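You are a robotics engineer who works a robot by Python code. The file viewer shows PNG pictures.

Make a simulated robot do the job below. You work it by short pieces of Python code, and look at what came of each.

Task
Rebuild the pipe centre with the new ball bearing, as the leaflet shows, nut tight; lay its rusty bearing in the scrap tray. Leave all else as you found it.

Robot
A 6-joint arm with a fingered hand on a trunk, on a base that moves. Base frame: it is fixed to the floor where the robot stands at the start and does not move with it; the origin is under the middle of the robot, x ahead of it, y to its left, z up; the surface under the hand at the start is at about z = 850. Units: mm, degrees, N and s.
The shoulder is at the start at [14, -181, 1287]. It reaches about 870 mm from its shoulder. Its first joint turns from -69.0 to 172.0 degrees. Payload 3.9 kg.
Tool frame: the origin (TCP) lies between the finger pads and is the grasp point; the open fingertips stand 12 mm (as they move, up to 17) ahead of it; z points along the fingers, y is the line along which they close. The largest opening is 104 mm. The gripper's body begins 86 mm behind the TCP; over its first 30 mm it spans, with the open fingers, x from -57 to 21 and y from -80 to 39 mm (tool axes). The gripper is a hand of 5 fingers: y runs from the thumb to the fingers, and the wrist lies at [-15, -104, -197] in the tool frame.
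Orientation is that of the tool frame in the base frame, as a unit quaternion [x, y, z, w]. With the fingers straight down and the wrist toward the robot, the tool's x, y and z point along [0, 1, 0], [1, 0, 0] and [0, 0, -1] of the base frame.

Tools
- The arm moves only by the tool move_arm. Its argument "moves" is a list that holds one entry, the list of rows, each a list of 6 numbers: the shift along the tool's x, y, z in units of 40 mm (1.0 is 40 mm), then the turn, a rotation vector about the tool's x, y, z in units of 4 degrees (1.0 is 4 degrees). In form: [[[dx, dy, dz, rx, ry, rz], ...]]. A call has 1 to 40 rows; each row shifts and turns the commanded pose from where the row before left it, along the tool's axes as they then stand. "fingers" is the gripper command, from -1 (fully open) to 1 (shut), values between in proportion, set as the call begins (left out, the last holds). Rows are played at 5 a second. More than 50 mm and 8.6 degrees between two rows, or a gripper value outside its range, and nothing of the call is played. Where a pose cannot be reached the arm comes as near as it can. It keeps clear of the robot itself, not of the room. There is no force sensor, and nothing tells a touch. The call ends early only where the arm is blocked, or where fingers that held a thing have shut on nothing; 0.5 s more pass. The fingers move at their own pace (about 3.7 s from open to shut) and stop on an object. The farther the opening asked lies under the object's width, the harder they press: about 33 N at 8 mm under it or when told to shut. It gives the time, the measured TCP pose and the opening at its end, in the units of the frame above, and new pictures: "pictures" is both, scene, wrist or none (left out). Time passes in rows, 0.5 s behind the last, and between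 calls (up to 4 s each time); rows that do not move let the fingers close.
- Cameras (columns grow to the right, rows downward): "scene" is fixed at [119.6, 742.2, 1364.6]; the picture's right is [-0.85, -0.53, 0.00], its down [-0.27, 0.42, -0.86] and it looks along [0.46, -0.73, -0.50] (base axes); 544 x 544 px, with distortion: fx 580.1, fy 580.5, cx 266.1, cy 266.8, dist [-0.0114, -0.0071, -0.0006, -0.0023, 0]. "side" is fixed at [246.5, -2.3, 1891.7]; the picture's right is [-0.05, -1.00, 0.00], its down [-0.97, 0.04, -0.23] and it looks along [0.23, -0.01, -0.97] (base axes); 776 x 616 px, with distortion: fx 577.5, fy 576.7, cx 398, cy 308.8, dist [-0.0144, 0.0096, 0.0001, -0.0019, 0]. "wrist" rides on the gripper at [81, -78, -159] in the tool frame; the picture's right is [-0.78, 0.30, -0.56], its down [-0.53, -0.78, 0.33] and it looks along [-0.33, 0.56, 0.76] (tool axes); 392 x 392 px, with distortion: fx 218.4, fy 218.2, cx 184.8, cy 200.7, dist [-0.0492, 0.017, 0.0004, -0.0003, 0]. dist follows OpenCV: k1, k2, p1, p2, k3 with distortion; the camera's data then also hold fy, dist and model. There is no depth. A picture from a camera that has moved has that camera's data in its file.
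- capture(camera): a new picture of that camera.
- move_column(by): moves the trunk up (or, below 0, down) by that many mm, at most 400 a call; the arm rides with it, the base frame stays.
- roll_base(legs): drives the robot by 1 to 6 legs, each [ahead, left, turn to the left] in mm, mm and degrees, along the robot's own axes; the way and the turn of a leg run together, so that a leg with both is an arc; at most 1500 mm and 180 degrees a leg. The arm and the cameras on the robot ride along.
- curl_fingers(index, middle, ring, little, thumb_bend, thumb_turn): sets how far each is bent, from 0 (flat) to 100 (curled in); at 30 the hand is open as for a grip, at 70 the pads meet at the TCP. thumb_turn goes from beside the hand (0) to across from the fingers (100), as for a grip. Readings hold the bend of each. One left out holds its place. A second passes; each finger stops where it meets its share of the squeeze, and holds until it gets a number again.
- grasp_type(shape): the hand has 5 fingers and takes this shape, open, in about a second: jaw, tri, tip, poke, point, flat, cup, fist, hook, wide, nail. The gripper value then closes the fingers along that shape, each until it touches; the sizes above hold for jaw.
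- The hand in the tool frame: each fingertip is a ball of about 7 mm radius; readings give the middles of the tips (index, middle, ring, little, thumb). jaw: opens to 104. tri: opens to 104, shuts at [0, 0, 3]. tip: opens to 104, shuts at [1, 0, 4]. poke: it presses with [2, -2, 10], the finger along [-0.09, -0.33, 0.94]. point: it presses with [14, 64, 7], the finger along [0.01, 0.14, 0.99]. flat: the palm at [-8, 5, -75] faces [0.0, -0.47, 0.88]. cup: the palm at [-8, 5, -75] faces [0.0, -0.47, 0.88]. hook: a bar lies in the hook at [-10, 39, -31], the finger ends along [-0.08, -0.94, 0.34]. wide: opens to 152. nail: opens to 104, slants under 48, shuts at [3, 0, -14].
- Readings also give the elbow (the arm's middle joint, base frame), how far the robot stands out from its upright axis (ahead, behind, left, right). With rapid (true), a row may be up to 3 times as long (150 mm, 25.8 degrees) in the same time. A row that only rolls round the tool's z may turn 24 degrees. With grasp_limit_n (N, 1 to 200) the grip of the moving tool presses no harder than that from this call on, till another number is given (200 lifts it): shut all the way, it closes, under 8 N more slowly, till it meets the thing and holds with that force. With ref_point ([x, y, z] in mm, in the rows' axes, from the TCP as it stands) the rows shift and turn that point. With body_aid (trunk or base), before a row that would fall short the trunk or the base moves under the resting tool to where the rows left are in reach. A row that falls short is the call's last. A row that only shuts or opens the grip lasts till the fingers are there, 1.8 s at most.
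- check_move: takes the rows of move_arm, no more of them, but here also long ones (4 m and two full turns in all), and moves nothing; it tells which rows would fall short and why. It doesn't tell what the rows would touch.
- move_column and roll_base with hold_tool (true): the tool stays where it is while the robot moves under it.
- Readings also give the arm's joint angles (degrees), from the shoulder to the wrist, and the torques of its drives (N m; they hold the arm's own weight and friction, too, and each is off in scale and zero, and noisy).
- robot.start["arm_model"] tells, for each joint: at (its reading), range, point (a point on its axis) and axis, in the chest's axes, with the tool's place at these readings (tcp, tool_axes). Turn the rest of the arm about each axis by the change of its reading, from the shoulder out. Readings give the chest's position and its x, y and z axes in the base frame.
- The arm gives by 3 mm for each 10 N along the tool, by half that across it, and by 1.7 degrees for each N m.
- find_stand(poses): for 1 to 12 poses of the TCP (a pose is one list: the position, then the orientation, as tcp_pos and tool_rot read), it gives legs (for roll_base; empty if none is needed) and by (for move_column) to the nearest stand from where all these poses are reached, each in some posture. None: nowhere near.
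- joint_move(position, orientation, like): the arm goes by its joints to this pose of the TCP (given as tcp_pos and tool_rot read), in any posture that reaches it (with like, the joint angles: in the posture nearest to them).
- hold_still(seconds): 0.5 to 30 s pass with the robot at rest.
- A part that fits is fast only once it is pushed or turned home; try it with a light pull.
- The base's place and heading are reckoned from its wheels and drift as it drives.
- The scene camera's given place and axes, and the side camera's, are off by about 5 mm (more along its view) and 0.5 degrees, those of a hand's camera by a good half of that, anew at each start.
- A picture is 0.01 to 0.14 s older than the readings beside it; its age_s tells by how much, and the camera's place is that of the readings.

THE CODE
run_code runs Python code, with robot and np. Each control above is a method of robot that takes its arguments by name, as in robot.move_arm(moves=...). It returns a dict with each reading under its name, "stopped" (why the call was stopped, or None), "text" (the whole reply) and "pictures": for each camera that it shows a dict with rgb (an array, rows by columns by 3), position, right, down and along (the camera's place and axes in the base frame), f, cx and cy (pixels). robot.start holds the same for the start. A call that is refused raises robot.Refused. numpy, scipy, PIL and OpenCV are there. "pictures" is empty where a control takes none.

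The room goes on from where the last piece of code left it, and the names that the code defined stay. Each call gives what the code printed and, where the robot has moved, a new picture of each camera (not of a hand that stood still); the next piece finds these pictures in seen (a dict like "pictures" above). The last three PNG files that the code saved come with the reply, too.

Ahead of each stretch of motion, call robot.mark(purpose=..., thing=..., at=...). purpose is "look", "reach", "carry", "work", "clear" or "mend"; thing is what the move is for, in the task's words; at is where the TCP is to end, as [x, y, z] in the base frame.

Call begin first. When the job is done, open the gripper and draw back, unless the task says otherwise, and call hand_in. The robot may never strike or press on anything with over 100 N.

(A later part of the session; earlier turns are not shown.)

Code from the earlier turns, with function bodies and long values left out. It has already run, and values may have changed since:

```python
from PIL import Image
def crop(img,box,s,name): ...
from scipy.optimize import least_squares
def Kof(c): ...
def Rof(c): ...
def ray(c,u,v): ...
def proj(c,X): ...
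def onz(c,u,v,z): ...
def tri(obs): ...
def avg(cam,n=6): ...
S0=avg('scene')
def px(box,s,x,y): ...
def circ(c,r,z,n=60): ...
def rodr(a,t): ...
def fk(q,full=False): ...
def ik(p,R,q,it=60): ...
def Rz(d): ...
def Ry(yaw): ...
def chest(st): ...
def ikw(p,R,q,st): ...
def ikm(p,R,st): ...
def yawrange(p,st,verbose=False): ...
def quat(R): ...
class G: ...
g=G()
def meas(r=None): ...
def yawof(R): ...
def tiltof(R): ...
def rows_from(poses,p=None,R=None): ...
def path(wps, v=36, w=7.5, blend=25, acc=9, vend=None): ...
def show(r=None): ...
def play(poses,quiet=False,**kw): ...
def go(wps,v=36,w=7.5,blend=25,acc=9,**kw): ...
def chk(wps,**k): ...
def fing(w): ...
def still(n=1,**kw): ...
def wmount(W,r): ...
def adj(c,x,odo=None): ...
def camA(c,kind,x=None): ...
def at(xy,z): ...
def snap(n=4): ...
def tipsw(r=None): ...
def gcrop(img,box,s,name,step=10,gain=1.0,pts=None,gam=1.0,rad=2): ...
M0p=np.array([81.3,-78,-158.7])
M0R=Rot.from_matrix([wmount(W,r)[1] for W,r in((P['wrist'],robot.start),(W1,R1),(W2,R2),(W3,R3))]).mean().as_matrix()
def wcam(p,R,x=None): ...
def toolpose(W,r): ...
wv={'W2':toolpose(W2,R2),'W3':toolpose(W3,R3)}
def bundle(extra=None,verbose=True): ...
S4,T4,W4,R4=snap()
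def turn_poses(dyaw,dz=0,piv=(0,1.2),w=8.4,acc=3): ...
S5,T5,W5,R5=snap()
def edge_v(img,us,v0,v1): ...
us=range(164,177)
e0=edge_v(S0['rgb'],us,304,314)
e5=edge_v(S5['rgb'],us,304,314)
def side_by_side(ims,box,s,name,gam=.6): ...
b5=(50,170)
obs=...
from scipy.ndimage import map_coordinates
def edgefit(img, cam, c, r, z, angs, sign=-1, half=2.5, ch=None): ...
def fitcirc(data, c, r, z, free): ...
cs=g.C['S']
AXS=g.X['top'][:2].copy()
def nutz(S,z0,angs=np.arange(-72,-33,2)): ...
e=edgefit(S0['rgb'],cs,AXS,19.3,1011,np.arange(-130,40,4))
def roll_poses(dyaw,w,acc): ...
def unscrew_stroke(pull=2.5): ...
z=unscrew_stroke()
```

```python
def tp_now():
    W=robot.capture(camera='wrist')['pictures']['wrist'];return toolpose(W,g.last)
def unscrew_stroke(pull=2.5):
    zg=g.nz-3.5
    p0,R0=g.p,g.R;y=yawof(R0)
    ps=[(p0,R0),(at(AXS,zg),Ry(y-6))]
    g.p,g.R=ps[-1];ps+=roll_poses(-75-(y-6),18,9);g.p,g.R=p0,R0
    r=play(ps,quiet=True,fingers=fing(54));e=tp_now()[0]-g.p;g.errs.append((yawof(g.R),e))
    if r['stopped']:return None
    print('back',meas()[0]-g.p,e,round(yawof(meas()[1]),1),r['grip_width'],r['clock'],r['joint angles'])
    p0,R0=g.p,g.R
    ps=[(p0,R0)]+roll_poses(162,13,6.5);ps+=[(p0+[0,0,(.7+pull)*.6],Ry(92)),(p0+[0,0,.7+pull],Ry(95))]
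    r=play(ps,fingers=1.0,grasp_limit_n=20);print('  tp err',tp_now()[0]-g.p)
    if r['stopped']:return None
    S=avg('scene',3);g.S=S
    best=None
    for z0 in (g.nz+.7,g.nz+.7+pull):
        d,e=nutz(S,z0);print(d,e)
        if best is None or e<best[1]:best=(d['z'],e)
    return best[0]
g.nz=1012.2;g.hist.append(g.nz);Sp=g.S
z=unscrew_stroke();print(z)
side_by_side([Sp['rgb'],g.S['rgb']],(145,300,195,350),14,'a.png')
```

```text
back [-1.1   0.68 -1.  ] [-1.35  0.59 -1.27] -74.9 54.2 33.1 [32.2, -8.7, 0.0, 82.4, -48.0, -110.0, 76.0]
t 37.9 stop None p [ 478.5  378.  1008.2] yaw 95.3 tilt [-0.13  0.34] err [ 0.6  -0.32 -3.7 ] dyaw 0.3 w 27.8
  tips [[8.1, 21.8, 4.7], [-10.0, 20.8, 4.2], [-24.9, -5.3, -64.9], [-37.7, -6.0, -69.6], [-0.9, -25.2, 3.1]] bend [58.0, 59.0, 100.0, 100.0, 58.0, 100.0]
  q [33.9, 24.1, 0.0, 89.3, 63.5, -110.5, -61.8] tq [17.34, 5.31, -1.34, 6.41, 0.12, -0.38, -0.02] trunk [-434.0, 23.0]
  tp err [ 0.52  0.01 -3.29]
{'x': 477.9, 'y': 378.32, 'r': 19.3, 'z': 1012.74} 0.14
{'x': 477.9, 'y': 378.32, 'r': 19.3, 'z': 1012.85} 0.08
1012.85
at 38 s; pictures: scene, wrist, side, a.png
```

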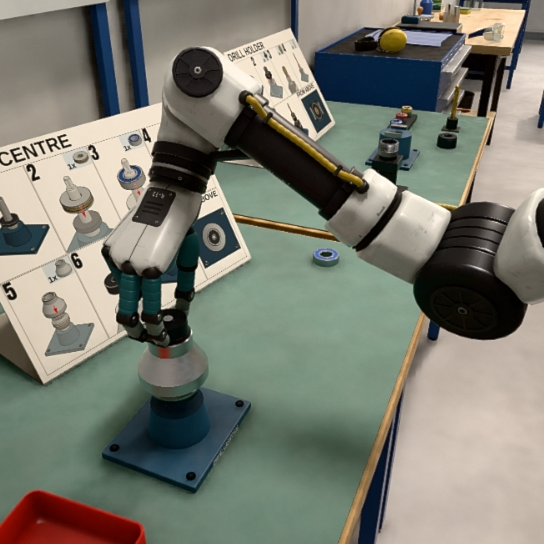

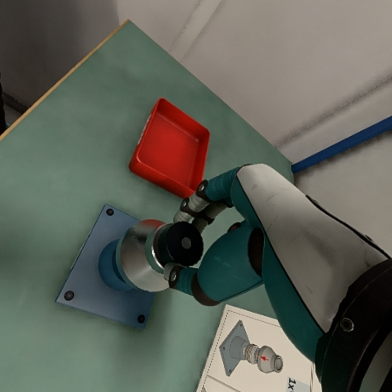

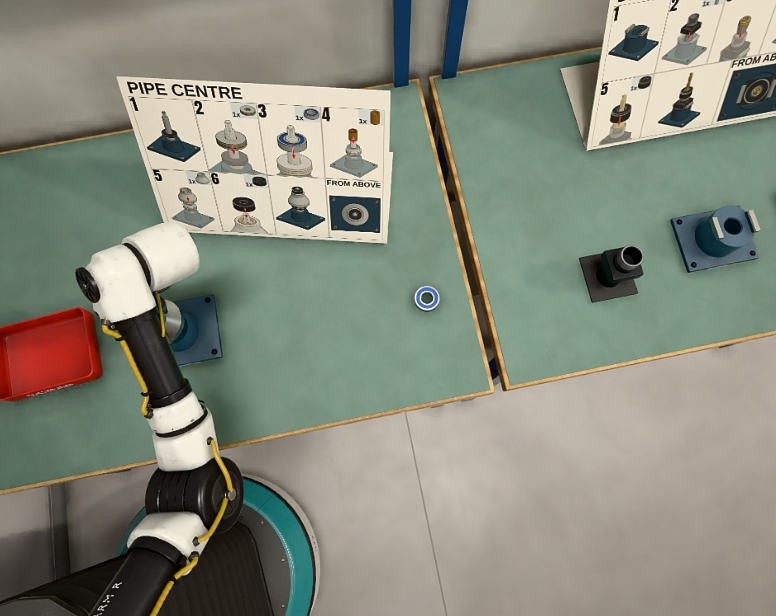

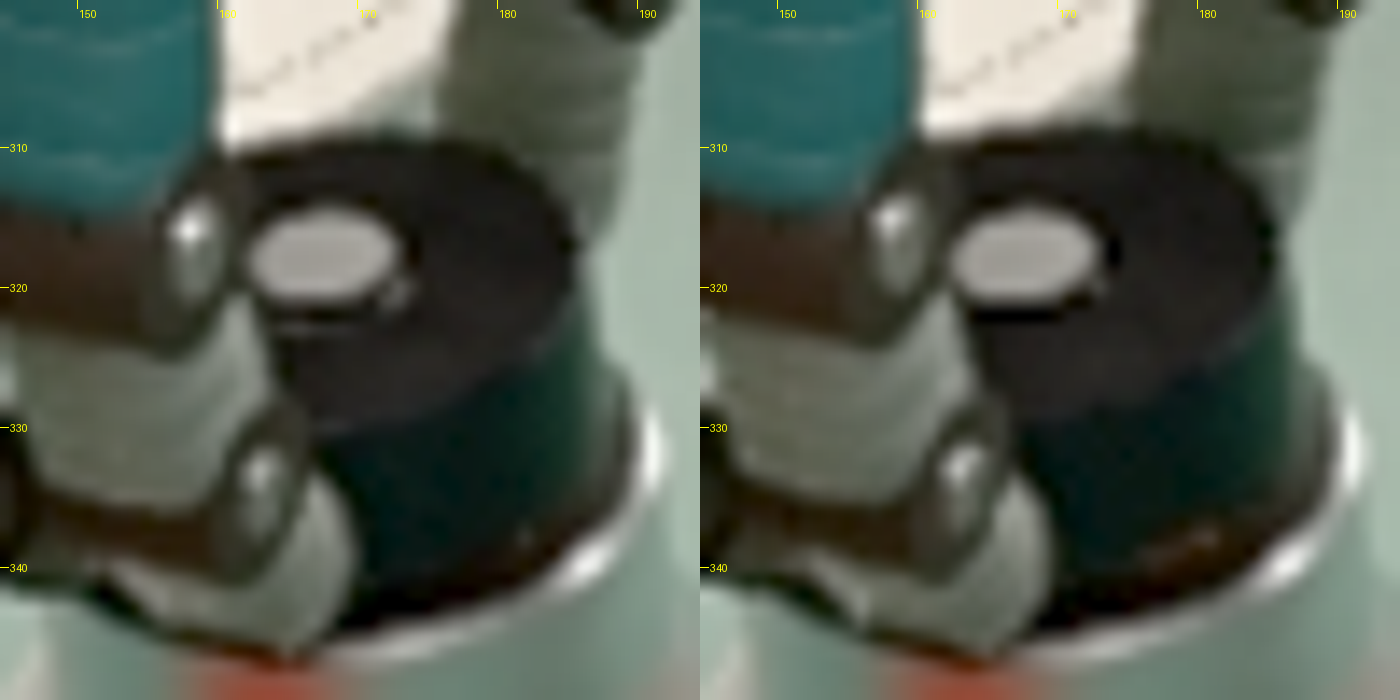

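```python
g.nz=1012.8;g.hist.append(g.nz);g.strokes=3
def strokes(n):
    for i in range(n):
        g.Sp=g.S;z=unscrew_stroke();g.strokes+=1;print('stroke',g.strokes,'nut z',z)
        if z is None:break
        dz=z-g.nz;g.nz=z;g.hist.append(z)
        if not 0.25<dz<1.1 or meas()[0][2]-g.p[2]>-1.2:break
    side_by_side([g.Sp['rgb'],g.S['rgb']],(145,295,195,350),14,'a.png')
strokes(3)
```

```text
back [ 0.3  -0.22 -0.6 ] [-0.36  0.34 -0.72] -75.1 54.3 41.8 [32.5, -8.7, 0.0, 82.3, -48.1, -110.3, 75.9]
t 46.7 stop None p [ 477.4  378.7 1008.6] yaw 95.3 tilt [-0.14  0.45] err [-0.5   0.38 -3.9 ] dyaw 0.3 w 30.3
  tips [[9.5, 22.4, 4.0], [-9.3, 23.0, 3.6], [-24.8, -3.9, -66.0], [-37.0, -4.9, -70.1], [-0.9, -24.2, 2.6]] bend [58.0, 58.0, 100.0, 100.0, 58.0, 100.0]
  q [34.1, 24.0, 0.0, 89.2, 63.4, -110.7, -61.8] tq [16.54, 3.43, -1.41, 6.04, 0.64, 0.11, -0.05] trunk [-434.0, 23.0]
  tp err [ 0.05 -0.6  -4.19]
{'x': 477.9, 'y': 378.32, 'r': 19.3, 'z': 1013.59} 0.16
{'x': 477.9, 'y': 378.32, 'r': 19.3, 'z': 1013.62} 0.13
stroke 4 nut z 1013.62
back [-0.6  -1.82 -1.22] [-0.97 -1.03 -1.28] -75.3 54.3 50.6 [32.4, -8.6, 0.0, 82.5, -47.9, -110.4, 75.9]
t 55.4 stop None p [ 477.8  378.5 1010.2] yaw 95.2 tilt [-0.01  0.23] err [-0.1   0.18 -3.12] dyaw 0.2 w 30.1
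  tips [[8.4, 22.9, 4.1], [-9.6, 22.1, 4.3], [-24.7, -5.2, -64.3], [-37.2, -6.0, -69.4], [-0.5, -24.2, 3.8]] bend [59.0, 59.0, 100.0, 100.0, 56.0, 100.0]
  q [34.1, 24.1, 0.0, 89.3, 63.3, -110.4, -61.7] tq [18.79, 5.25, -1.41, 6.52, 0.13, 0.24, -0.14] trunk [-434.0, 23.0]
  tp err [ 0.2  -0.64 -3.89]
{'x': 477.9, 'y': 378.32, 'r': 19.3, 'z': 1014.47} 0.26
{'x': 477.9, 'y': 378.32, 'r': 19.3, 'z': 1014.5} 0.21
stroke 5 nut z 1014.5
back [-0.2  -0.92 -0.1 ] [-0.48 -0.96 -0.24] -75.1 54.1 59.4 [32.6, -8.6, 0.0, 82.4, -47.9, -110.5, 75.5]
t 64.3 stop None p [ 476.9  378.6 1011.4] yaw 95.0 tilt [-0.02  0.34] err [-1.    0.28 -2.8 ] dyaw 0.0 w 27.5
  tips [[8.4, 21.2, 3.9], [-8.9, 21.6, 4.6], [-24.7, -3.9, -64.8], [-36.9, -5.9, -70.2], [-1.5, -24.9, 4.0]] bend [58.0, 59.0, 100.0, 100.0, 58.0, 100.0]
  q [34.0, 24.2, 0.0, 89.8, 63.6, -110.5, -61.3] tq [17.8, 5.21, -1.36, 6.65, 0.44, -0.09, -0.01] trunk [-434.0, 23.0]
  tp err [-0.23 -0.36 -3.04]
{'x': 477.9, 'y': 378.32, 'r': 19.3, 'z': 1015.2} 0.22
{'x': 477.9, 'y': 378.32, 'r': 19.3, 'z': 1015.26} 0.15
stroke 6 nut z 1015.26
at 64 s; pictures: scene, wrist, side, a.png
```

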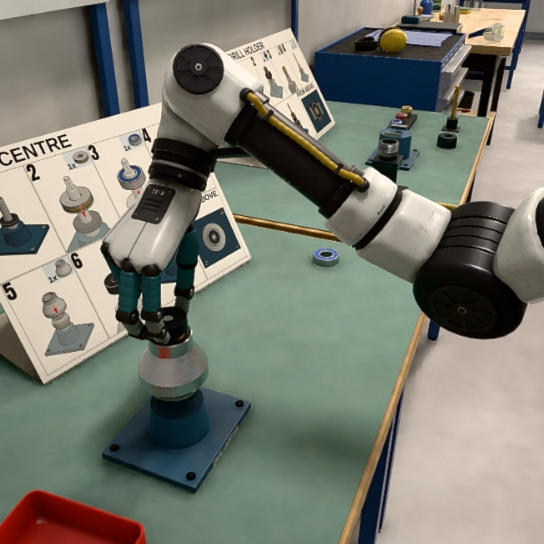

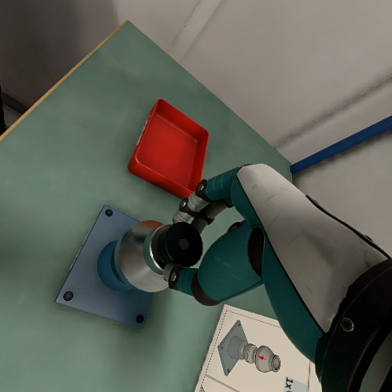

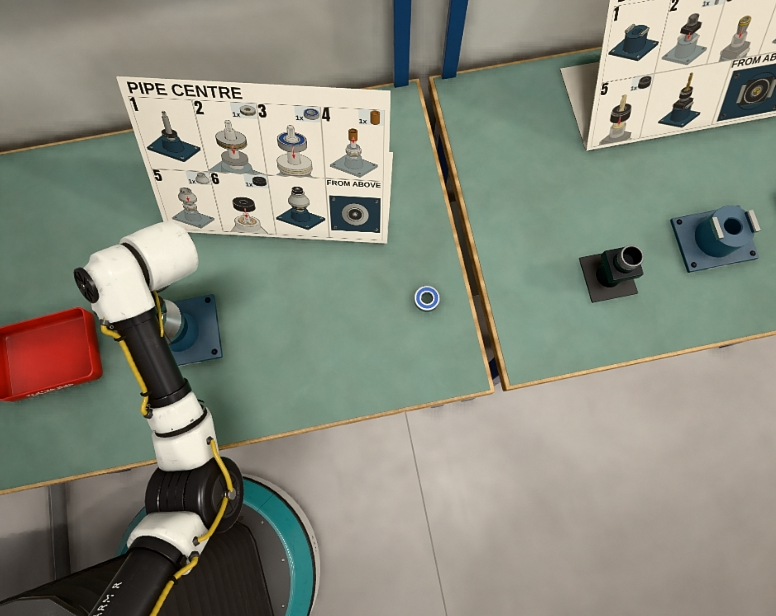

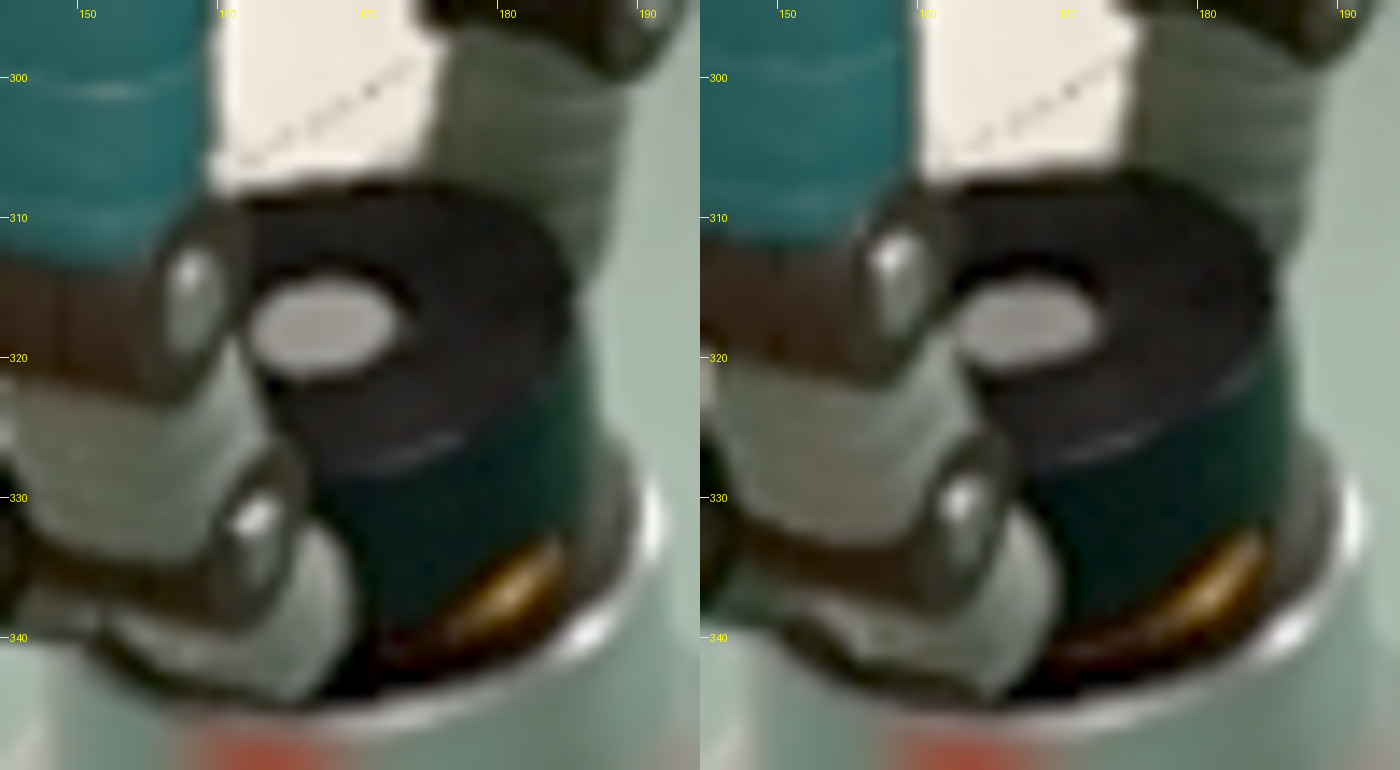

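```python
strokes(4)
```

```text
back [-0.8   0.78 -0.96] [ 0.06  0.36 -1.25] -75.3 54.4 68.2 [32.8, -8.6, 0.0, 82.2, -47.9, -110.6, 75.9]
t 73.2 stop None p [ 478.8  379.1 1011.8] yaw 94.9 tilt [-0.12  0.22] err [ 0.9   0.78 -3.16] dyaw -0.1 w 29.7
  tips [[10.0, 21.0, 4.2], [-7.6, 21.4, 3.5], [-24.9, -5.6, -64.7], [-37.5, -6.4, -69.9], [0.2, -25.4, 3.0]] bend [58.0, 59.0, 100.0, 100.0, 56.0, 100.0]
  q [34.3, 24.1, 0.0, 89.5, 63.3, -110.7, -61.2] tq [17.73, 5.64, -1.38, 6.68, -0.1, 0.27, -0.04] trunk [-434.0, 23.0]
  tp err [ 1.28  0.57 -3.07]
{'x': 477.9, 'y': 378.32, 'r': 19.3, 'z': 1016.09} 0.18
{'x': 477.9, 'y': 378.32, 'r': 19.3, 'z': 1016.1} 0.16
stroke 7 nut z 1016.1
back [-2.4  -1.62 -0.9 ] [-1.91 -0.93 -1.  ] -75.1 54.1 77.0 [32.6, -8.7, 0.0, 82.7, -48.2, -110.6, 75.4]
t 81.9 stop None p [ 477.5  377.9 1013.4] yaw 95.3 tilt [0.22 0.24] err [-0.4  -0.42 -2.4 ] dyaw 0.3 w 29.9
  tips [[8.9, 22.3, 4.2], [-9.2, 22.8, 4.1], [-24.5, -4.5, -66.2], [-36.9, -5.4, -70.6], [0.0, -24.9, 3.1]] bend [58.0, 58.0, 100.0, 100.0, 56.0, 100.0]
  q [34.2, 24.2, 0.0, 89.7, 63.5, -110.7, -61.6] tq [17.25, 6.2, -1.47, 6.75, 0.21, -0.23, 0.07] trunk [-434.0, 23.0]
  tp err [ 0.59  0.18 -2.95]
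{'x': 477.9, 'y': 378.32, 'r': 19.3, 'z': 1017.05} 0.15
{'x': 477.9, 'y': 378.32, 'r': 19.3, 'z': 1017.04} 0.11
stroke 8 nut z 1017.04
back [-0.6  -1.32 -0.54] [-0.36 -1.07 -0.64] -75.1 54.2 85.8 [32.8, -8.6, 0.0, 82.6, -48.1, -110.7, 75.4]
t 90.8 stop None p [ 477.7  378.2 1015.1] yaw 94.9 tilt [-0.01  0.34] err [-0.2  -0.12 -1.64] dyaw -0.1 w 30.7
  tips [[8.9, 22.0, 3.8], [-8.1, 22.0, 3.6], [-26.0, -3.1, -64.0], [-36.7, -6.0, -69.7], [0.5, -24.6, 3.6]] bend [58.0, 59.0, 100.0, 100.0, 56.0, 100.0]
  q [34.4, 24.4, 0.0, 89.9, 63.7, -110.8, -60.9] tq [16.37, 5.5, -1.49, 5.79, 0.07, -0.26, 0.03] trunk [-434.0, 23.0]
  tp err [ 0.42 -0.23 -1.98]
{'x': 477.9, 'y': 378.32, 'r': 19.3, 'z': 1019.52} 0.11
{'x': 477.9, 'y': 378.32, 'r': 19.3, 'z': 1019.52} 0.11
stroke 9 nut z 1019.52
at 91 s; pictures: scene, wrist, side, a.png
```

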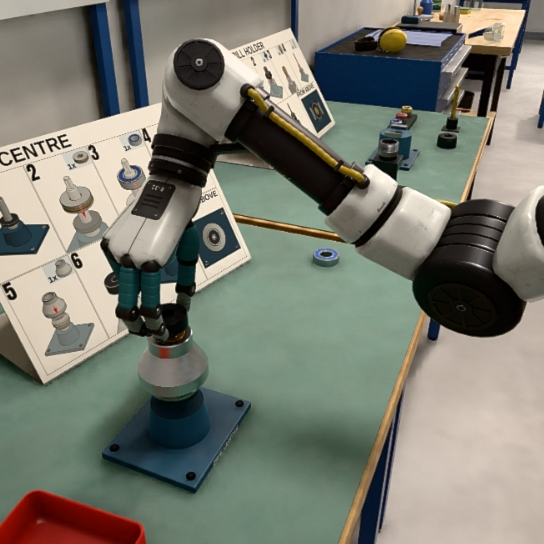

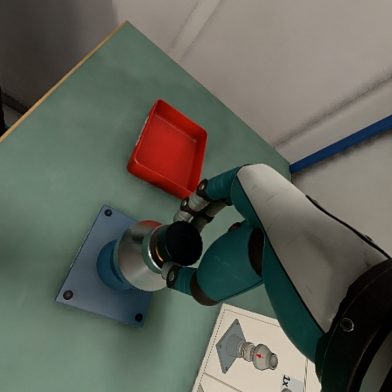

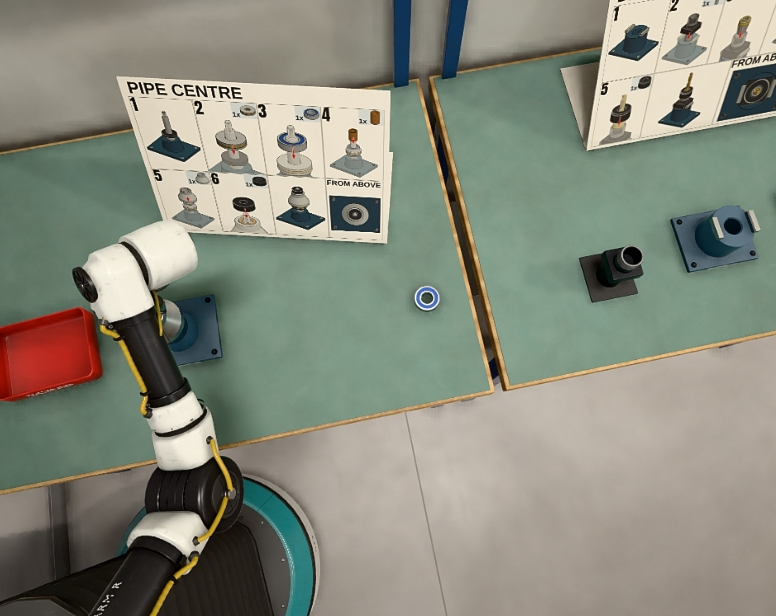

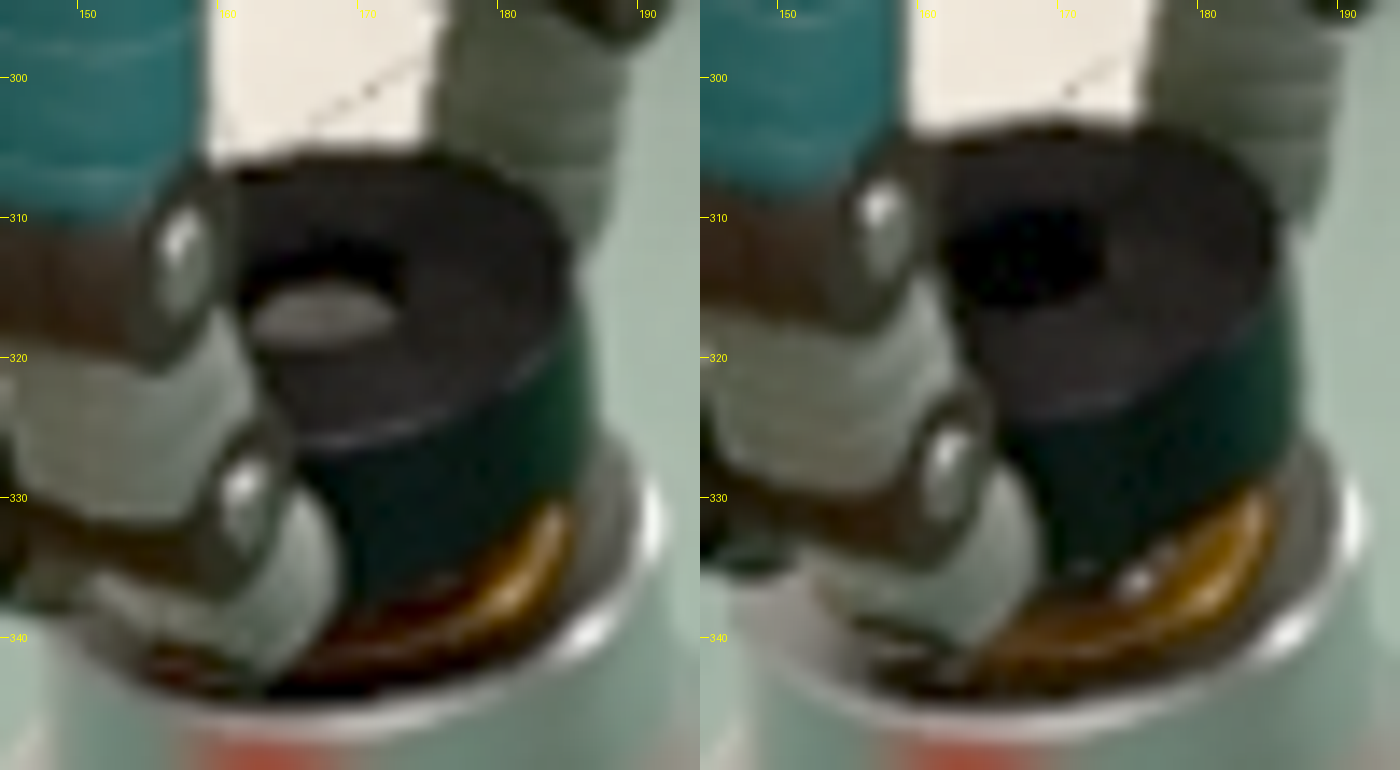

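```python
g.p=g.p+[-.3,-.3,-.9]
Wn=avg('wrist',3);Rn=g.last;Sn=g.S
NUT=np.array([405,225.]);CONE=np.array([515,195.]);SLV=np.array([420,110.])
wps=[(at(AXS,1030),Ry(95),6),(at(AXS,1046),Ry(91),12),(at(AXS*.6+NUT*.4+[-10,-10],1046),Ry(65)),(at(NUT,950),Ry(35)),(at(NUT,885),Ry(30)),(at(NUT,866),Ry(30),8)]
chk(wps,blend=12)
print(np.array([np.r_[a,yawof(b)] for a,b in path(wps,blend=12)]))
```

```text
19 every row is in reach
fingertips at the last pose, as now bent (base frame): [[419.0, 244.0, 861.0], [428.0, 229.0, 861.0], [414.0, 201.0, 930.0], [418.0, 190.0, 935.0], [383.0, 213.0, 862.0]]
[[ 477.68  378.1  1019.91   95.  ]
 [ 477.79  378.21 1025.67   94.81]
 [ 477.86  378.28 1032.15   94.01]
 [ 477.46  377.52 1041.46   91.85]
 [ 474.88  372.82 1045.86   89.03]
 [ 468.22  360.69 1046.     84.57]
 [ 458.91  343.72 1046.     78.39]
 [ 448.08  324.   1046.     71.2 ]
 [ 437.71  304.28 1042.06   64.01]
 [ 429.53  284.61 1019.79   56.81]
 [ 421.44  264.94  996.77   49.62]
 [ 413.34  245.28  973.74   42.42]
 [ 405.71  226.73  948.95   35.4 ]
 [ 405.    225.    919.81   32.68]
 [ 405.    225.    898.74   31.06]
 [ 405.    225.    885.96   30.27]
 [ 405.    225.    878.22   30.05]
 [ 405.    225.    870.55   30.  ]
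 [ 405.    225.    866.     30.  ]]
at 91 s; pictures: scene, wrist, side
```

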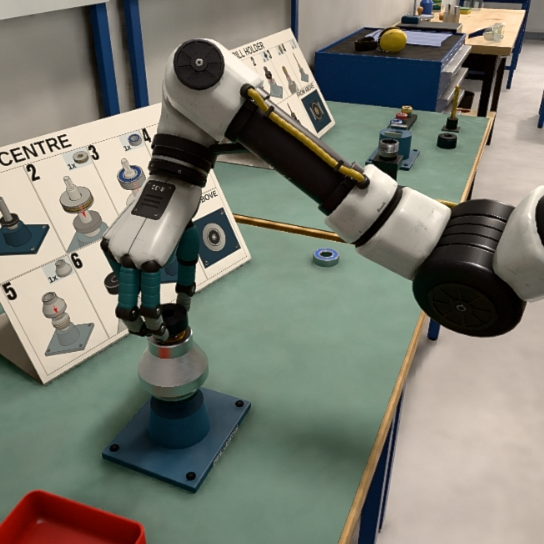

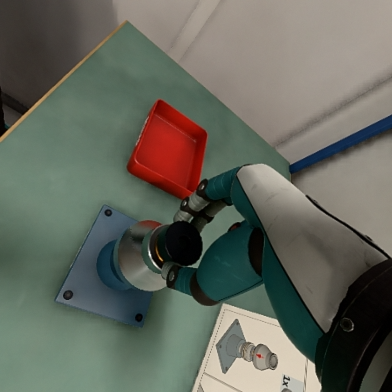

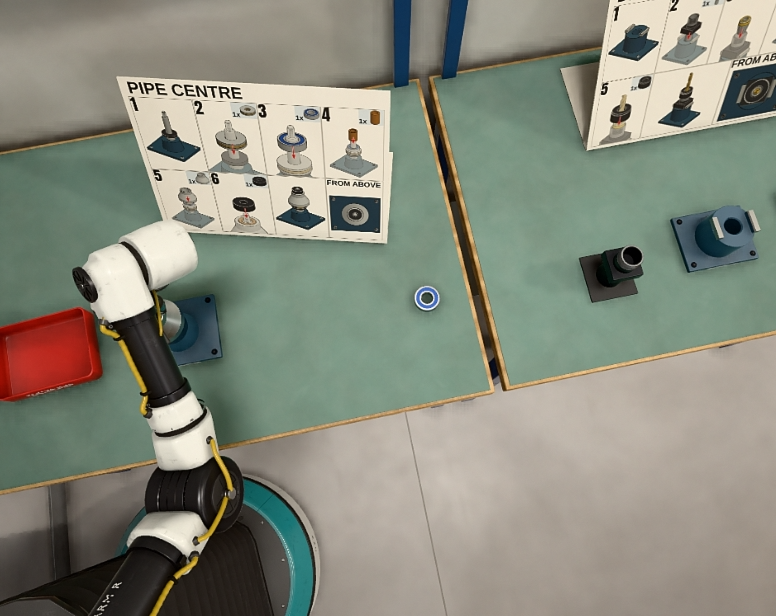

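```python
robot.mark(purpose='carry',thing='nut',at=[405,225,864])
wps[-1]=(at(NUT,864.5),Ry(30),7)
go(wps,blend=12)
S6,T6,W6,R6=snap();tp=toolpose(W6,R6);print(tp[0]-g.p)
ct=g.C['T'];u=proj(cs,at(NUT,860))[0].astype(int)
gcrop(S6['rgb'],(u[0]-40,u[1]-45,u[0]+40,u[1]+25),12,'a.png',gam=.7,pts=[proj(cs,circ(NUT,19,852.5)),proj(cs,circ(NUT,19,868.5))])
gcrop(S6['rgb'],(135,300,205,370),13,'b.png',gam=.7)
side_by_side([Wn['rgb'],W6['rgb']],(145,205,215,280),10,'c.png')
```

```text
t 95.5 stop None p [402.9 224.3 864.4] yaw 29.9 tilt [0. 0.] err [-2.1 -0.7 -0.1] dyaw -0.1 w 29.4
  tips [[10.6, 22.0, 4.0], [-7.0, 21.0, 3.0], [-26.0, -3.1, -64.0], [-36.7, -6.0, -69.7], [-0.4, -24.8, 3.2]] bend [58.0, 59.0, 100.0, 100.0, 56.0, 100.0]
  q [-15.6, 47.2, 0.0, 107.0, 46.6, -49.1, -3.0] tq [6.65, 9.23, -1.44, 4.88, -0.96, 0.83, -0.15] trunk [-434.0, 23.0]
[-1.59 -0.64  0.61]
at 96 s; pictures: scene, wrist, side, a.png, b.png, c.png
```

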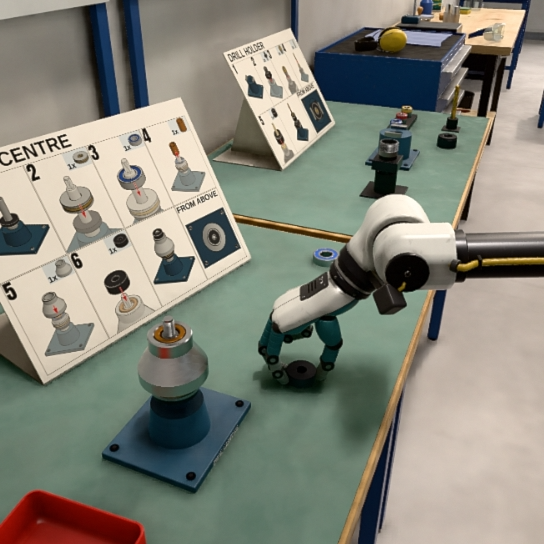

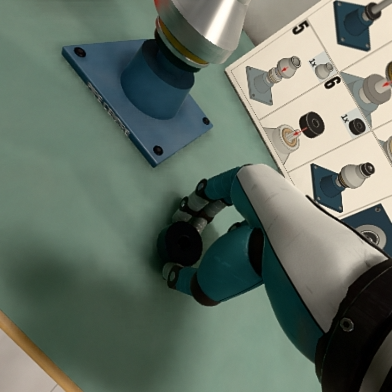

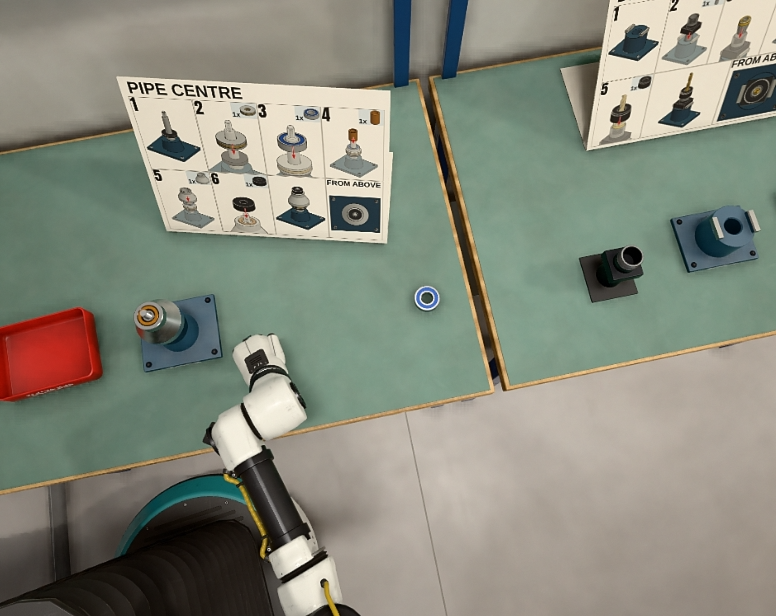

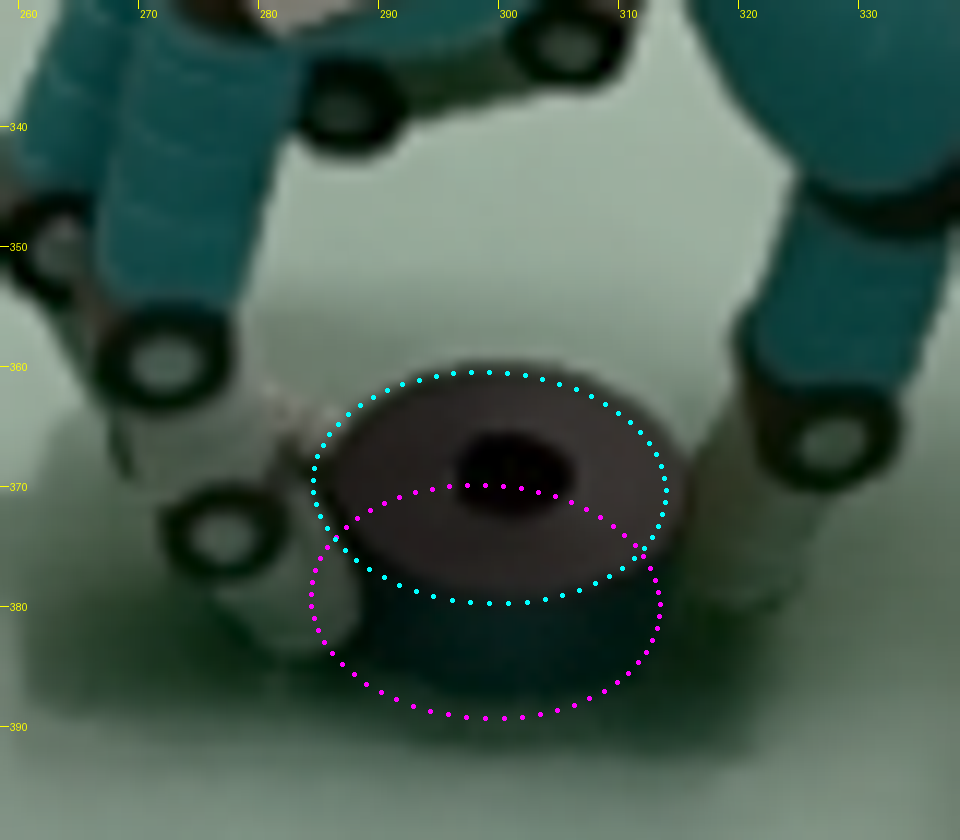

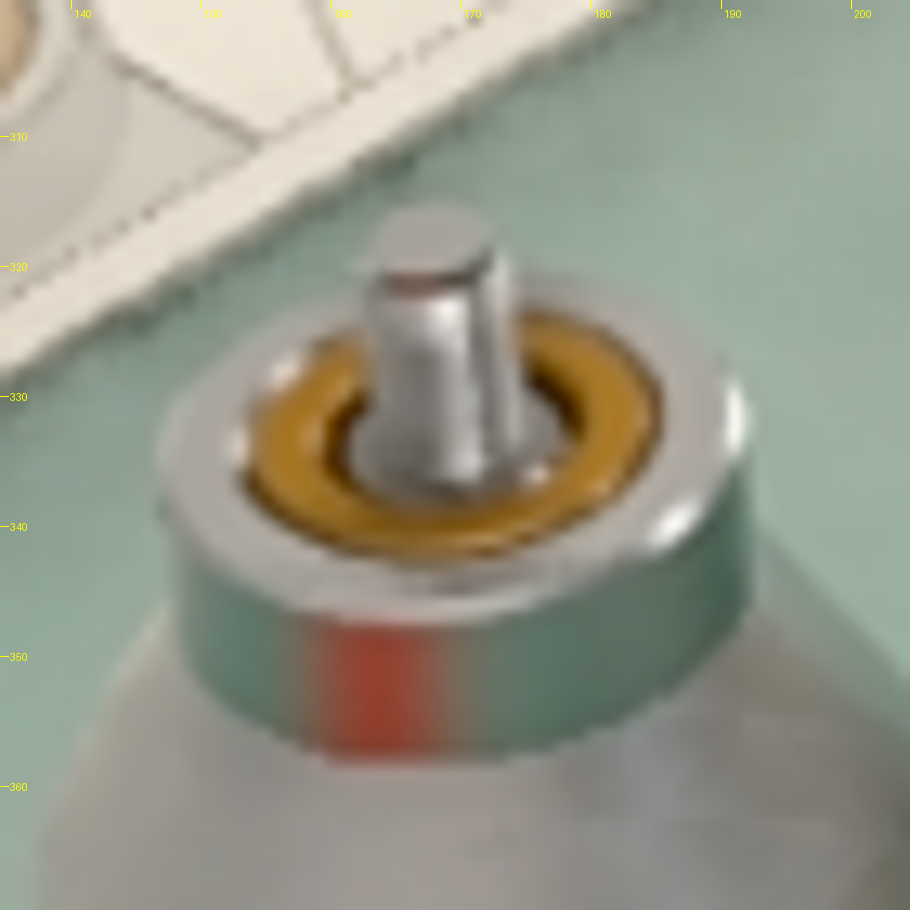

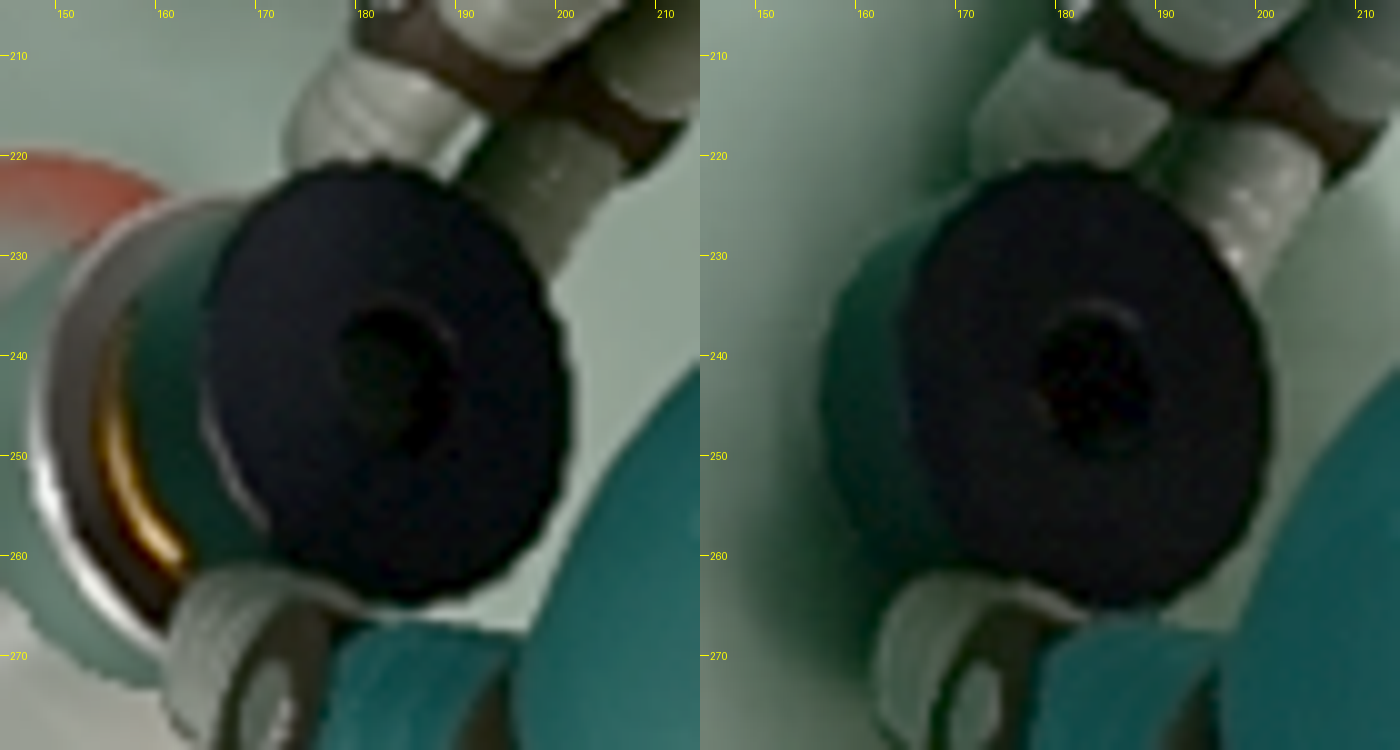

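```python
play([(at(NUT,863.3),Ry(30)),(at(NUT,862.2),Ry(30))]);print(tp_now()[0]-g.p)
g.nutpose=tp_now()
robot.mark(purpose='reach',thing='cone',at=[478,378,991])
YW=40
ps=[(g.p,g.R)]+path([(at(NUT,960),Ry(32)),(at(AXS*.55+NUT*.45,1048),Ry(37)),(at(AXS,1048),Ry(YW)),(at(AXS,1020),Ry(YW),16),(at(AXS,991),Ry(YW),12)],blend=18)
play(ps,fingers=fing(62))
S7,T7,W7,R7=snap();tp=toolpose(W7,R7);print(tp[0]-g.p)
cw=wcam(*tp);tw=(tp[1]@np.array(R7['fingertips']).T).T+tp[0]
gcrop(S7['rgb'],(105,270,235,400),8,'a.png',gam=.7,pts=[proj(cs,circ(AXS,22.7,994.5)),proj(cs,circ(AXS,22.7,981)),proj(cs,tw)])
gcrop(W7['rgb'],(50,170,230,350),6,'b.png',gam=.7,pts=[proj(cw,[g.X[k] for k in('top','FL','BL','BR','FR')]),proj(cw,circ(AXS,22.7,994.5)),proj(cw,tw)])
gcrop(W6['rgb'],(50,0,270,180),5,'c.png',gam=.7,pts=[proj(wcam(*toolpose(W6,R6)),[g.X[k] for k in('FL','BR','FR')])])
```

```text
t 96.2 stop None p [405.6 223.1 862.1] yaw 29.9 tilt [0.16 0.04] err [ 0.6 -1.9 -0.1] dyaw -0.1 w 29.4
  tips [[10.6, 22.0, 4.0], [-7.0, 21.0, 3.0], [-26.0, -3.1, -64.0], [-36.7, -6.0, -69.7], [-0.4, -24.8, 3.2]] bend [59.0, 59.0, 100.0, 100.0, 56.0, 100.0]
  q [-15.0, 46.6, 0.0, 106.2, 46.7, -49.3, -3.9] tq [6.5, 9.26, -1.36, 4.86, -0.83, 0.82, -0.15] trunk [-434.0, 23.0]
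[ 0.26 -1.84 -0.21]
t 101.8 stop None p [478.3 379.8 987.3] yaw 39.8 tilt [-0.11  0.3 ] err [ 0.4   1.48 -3.7 ] dyaw -0.2 w 63.1
  tips [[8.4, 37.2, 3.6], [-7.4, 38.0, 3.9], [-25.0, -7.1, -54.2], [-36.0, -8.9, -61.7], [-0.1, -38.9, 3.8]] bend [46.0, 46.0, 95.0, 96.0, 46.0, 99.0]
  q [17.9, 19.5, 0.0, 108.6, 33.1, -89.3, -13.8] tq [12.48, 4.42, -1.4, 6.17, -0.45, 0.66, -0.06] trunk [-434.0, 23.0]
[ 0.91  1.23 -3.41]
at 102 s; pictures: scene, wrist, side, a.png, b.png, c.png
```

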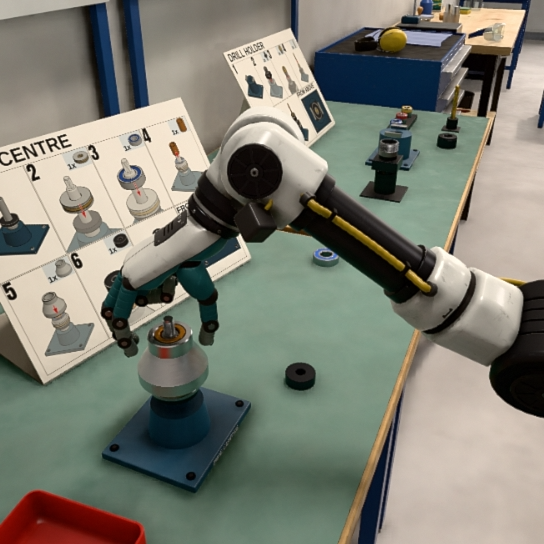

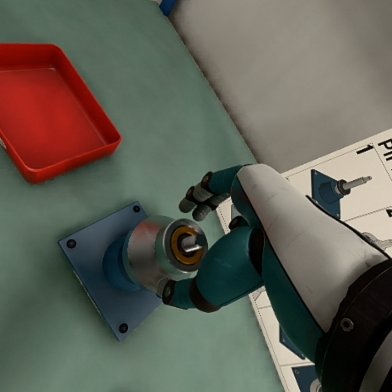

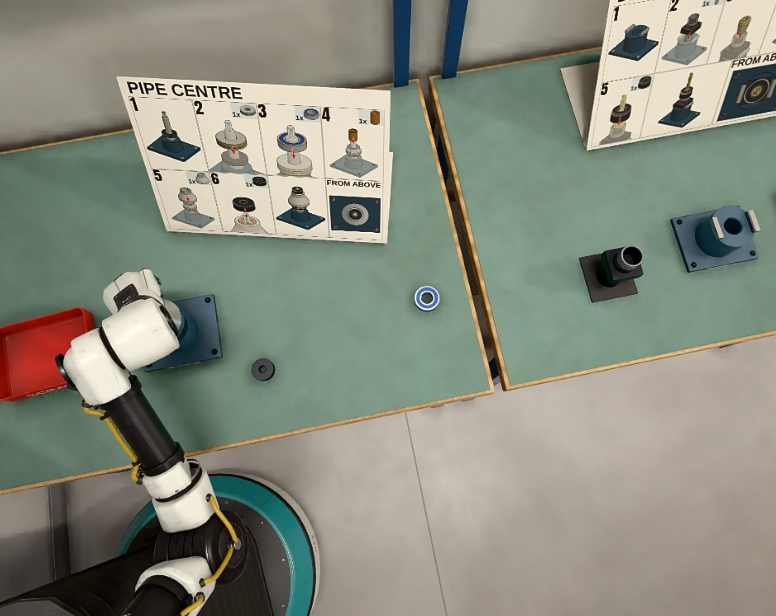

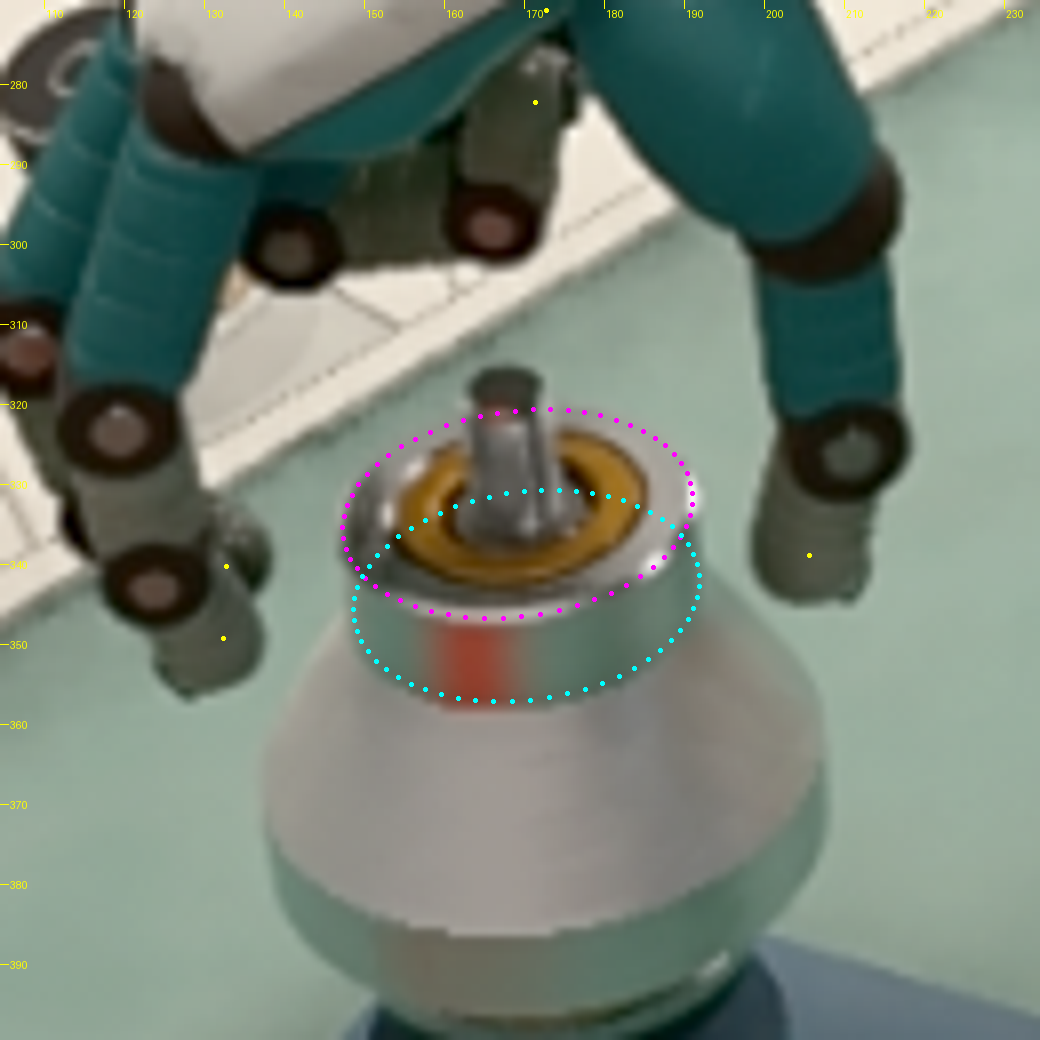

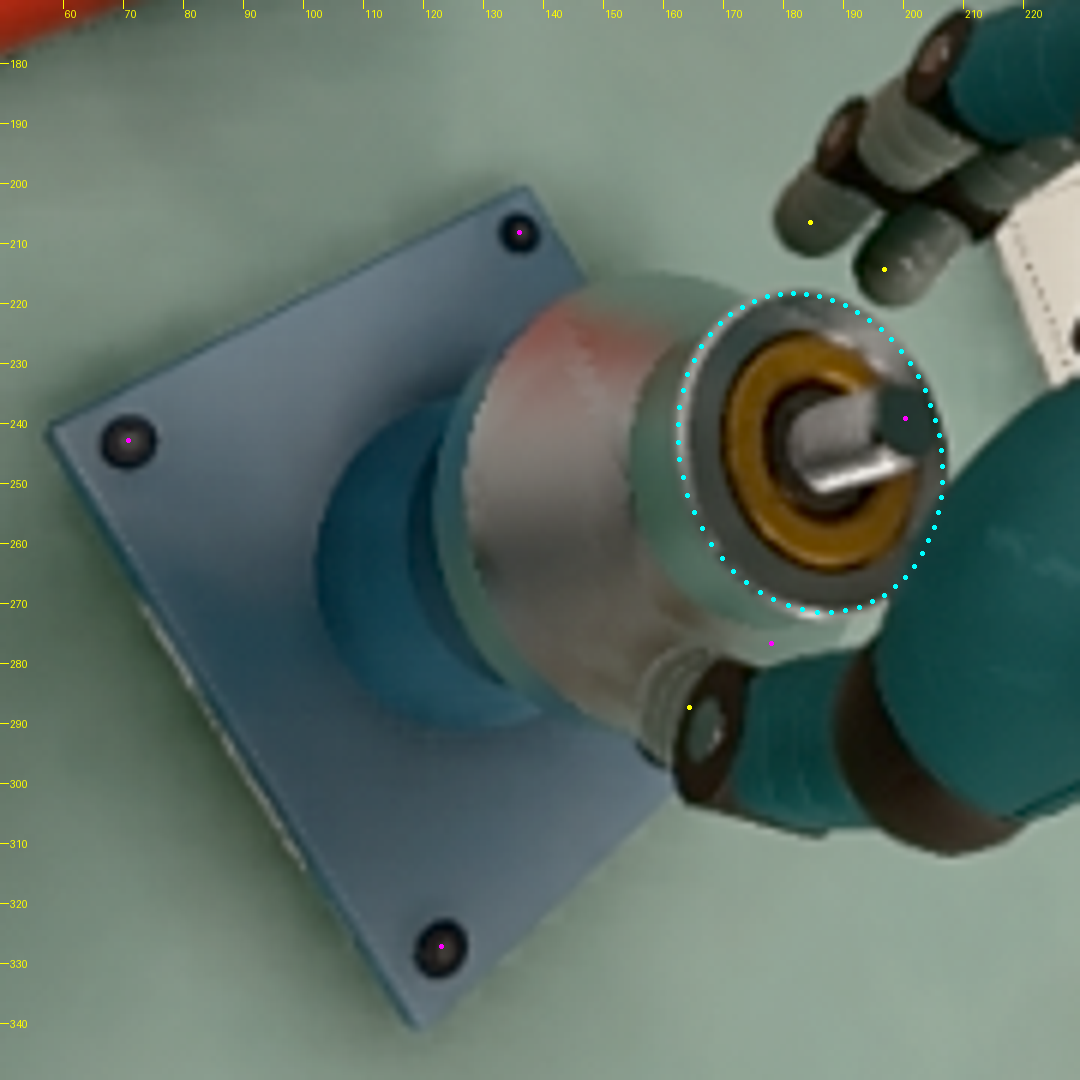

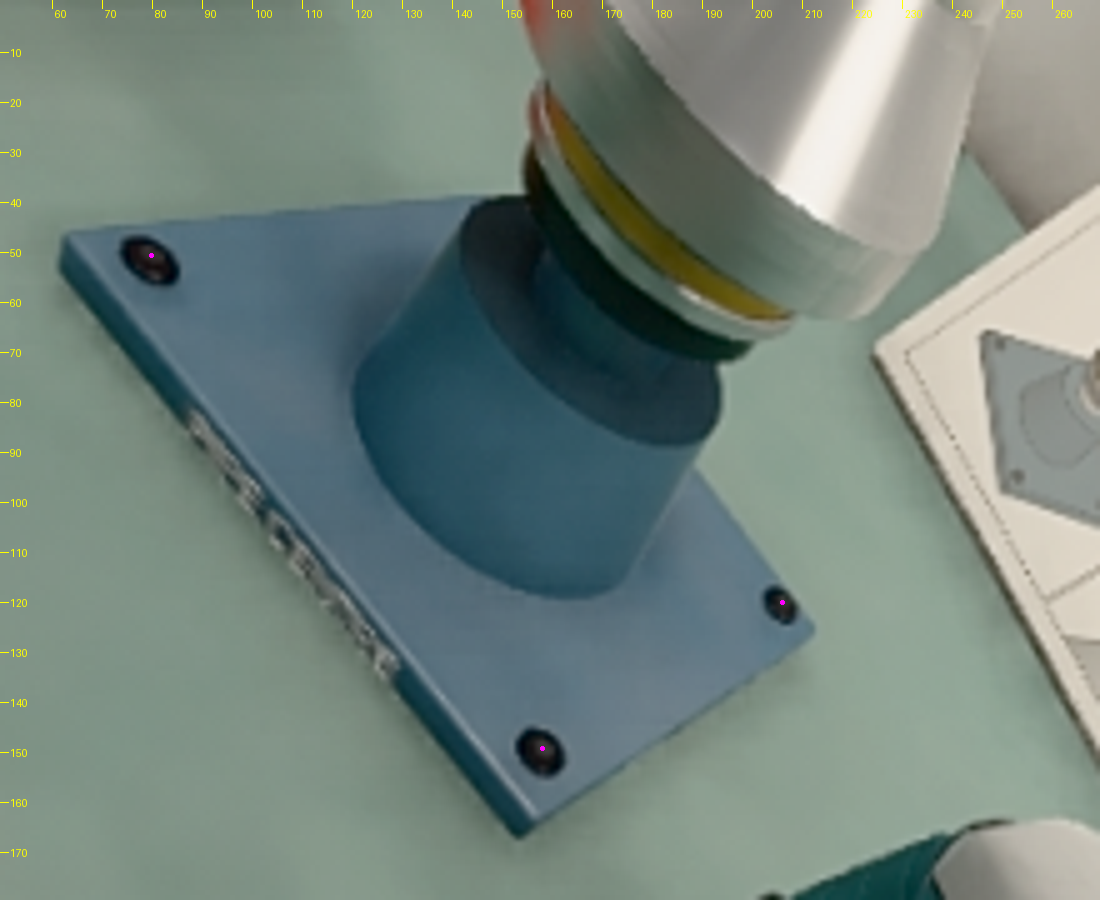

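```python
def campose():
    W=robot.capture(camera='wrist')['pictures']['wrist'];Rb=Rof(W).T@M0R;return W['position']-Rb@M0p,Rb
for i in range(2):
    p,R=campose();print(p,p-g.p,tiltof(R),yawof(R))
W=seen['wrist'];Rb=Rof(W).T@M0R;print(W['position']-Rb@M0p)
r=robot.check_move(moves=[[[0,0,0,0,0,0]]]);print(r)
print((g.R@np.array(g.last['fingertips']).T).T+g.p)
S8=avg('scene',3)
side_by_side([S7['rgb'],S8['rgb']],(180,300,230,360),12,'a.png')
```

```text
[479.32 379.28 987.88] [ 1.42  0.97 -3.12] [-0.05  0.15] 39.696586772015465
[479.32 379.28 987.88] [ 1.42  0.97 -3.12] [-0.05  0.15] 39.696586772015465
[479.32 379.28 987.88]
{'stopped': None, 'text': 'every row is in reach\nfingertips at the last pose, as now bent (base frame): [[501.0, 409.0, 984.0], [512.0, 397.0, 984.0], [488.0, 355.0, 1043.0], [494.0, 345.0, 1050.0], [448.0, 354.0, 985.0]]', 'every row is in reach': '', 'fingertips at the last pose, as now bent (base frame)': [[501.0, 409.0, 984.0], [512.0, 397.0, 984.0], [488.0, 355.0, 1043.0], [494.0, 345.0, 1050.0], [448.0, 354.0, 985.0]], 'pictures': {}}
[[ 500.99  408.66  987.4 ]
 [ 511.76  397.07  987.1 ]
 [ 488.53  354.6  1045.2 ]
 [ 494.22  345.02 1052.7 ]
 [ 448.16  353.23  987.2 ]]
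at 102 s; pictures: scene, wrist, side, a.png
```

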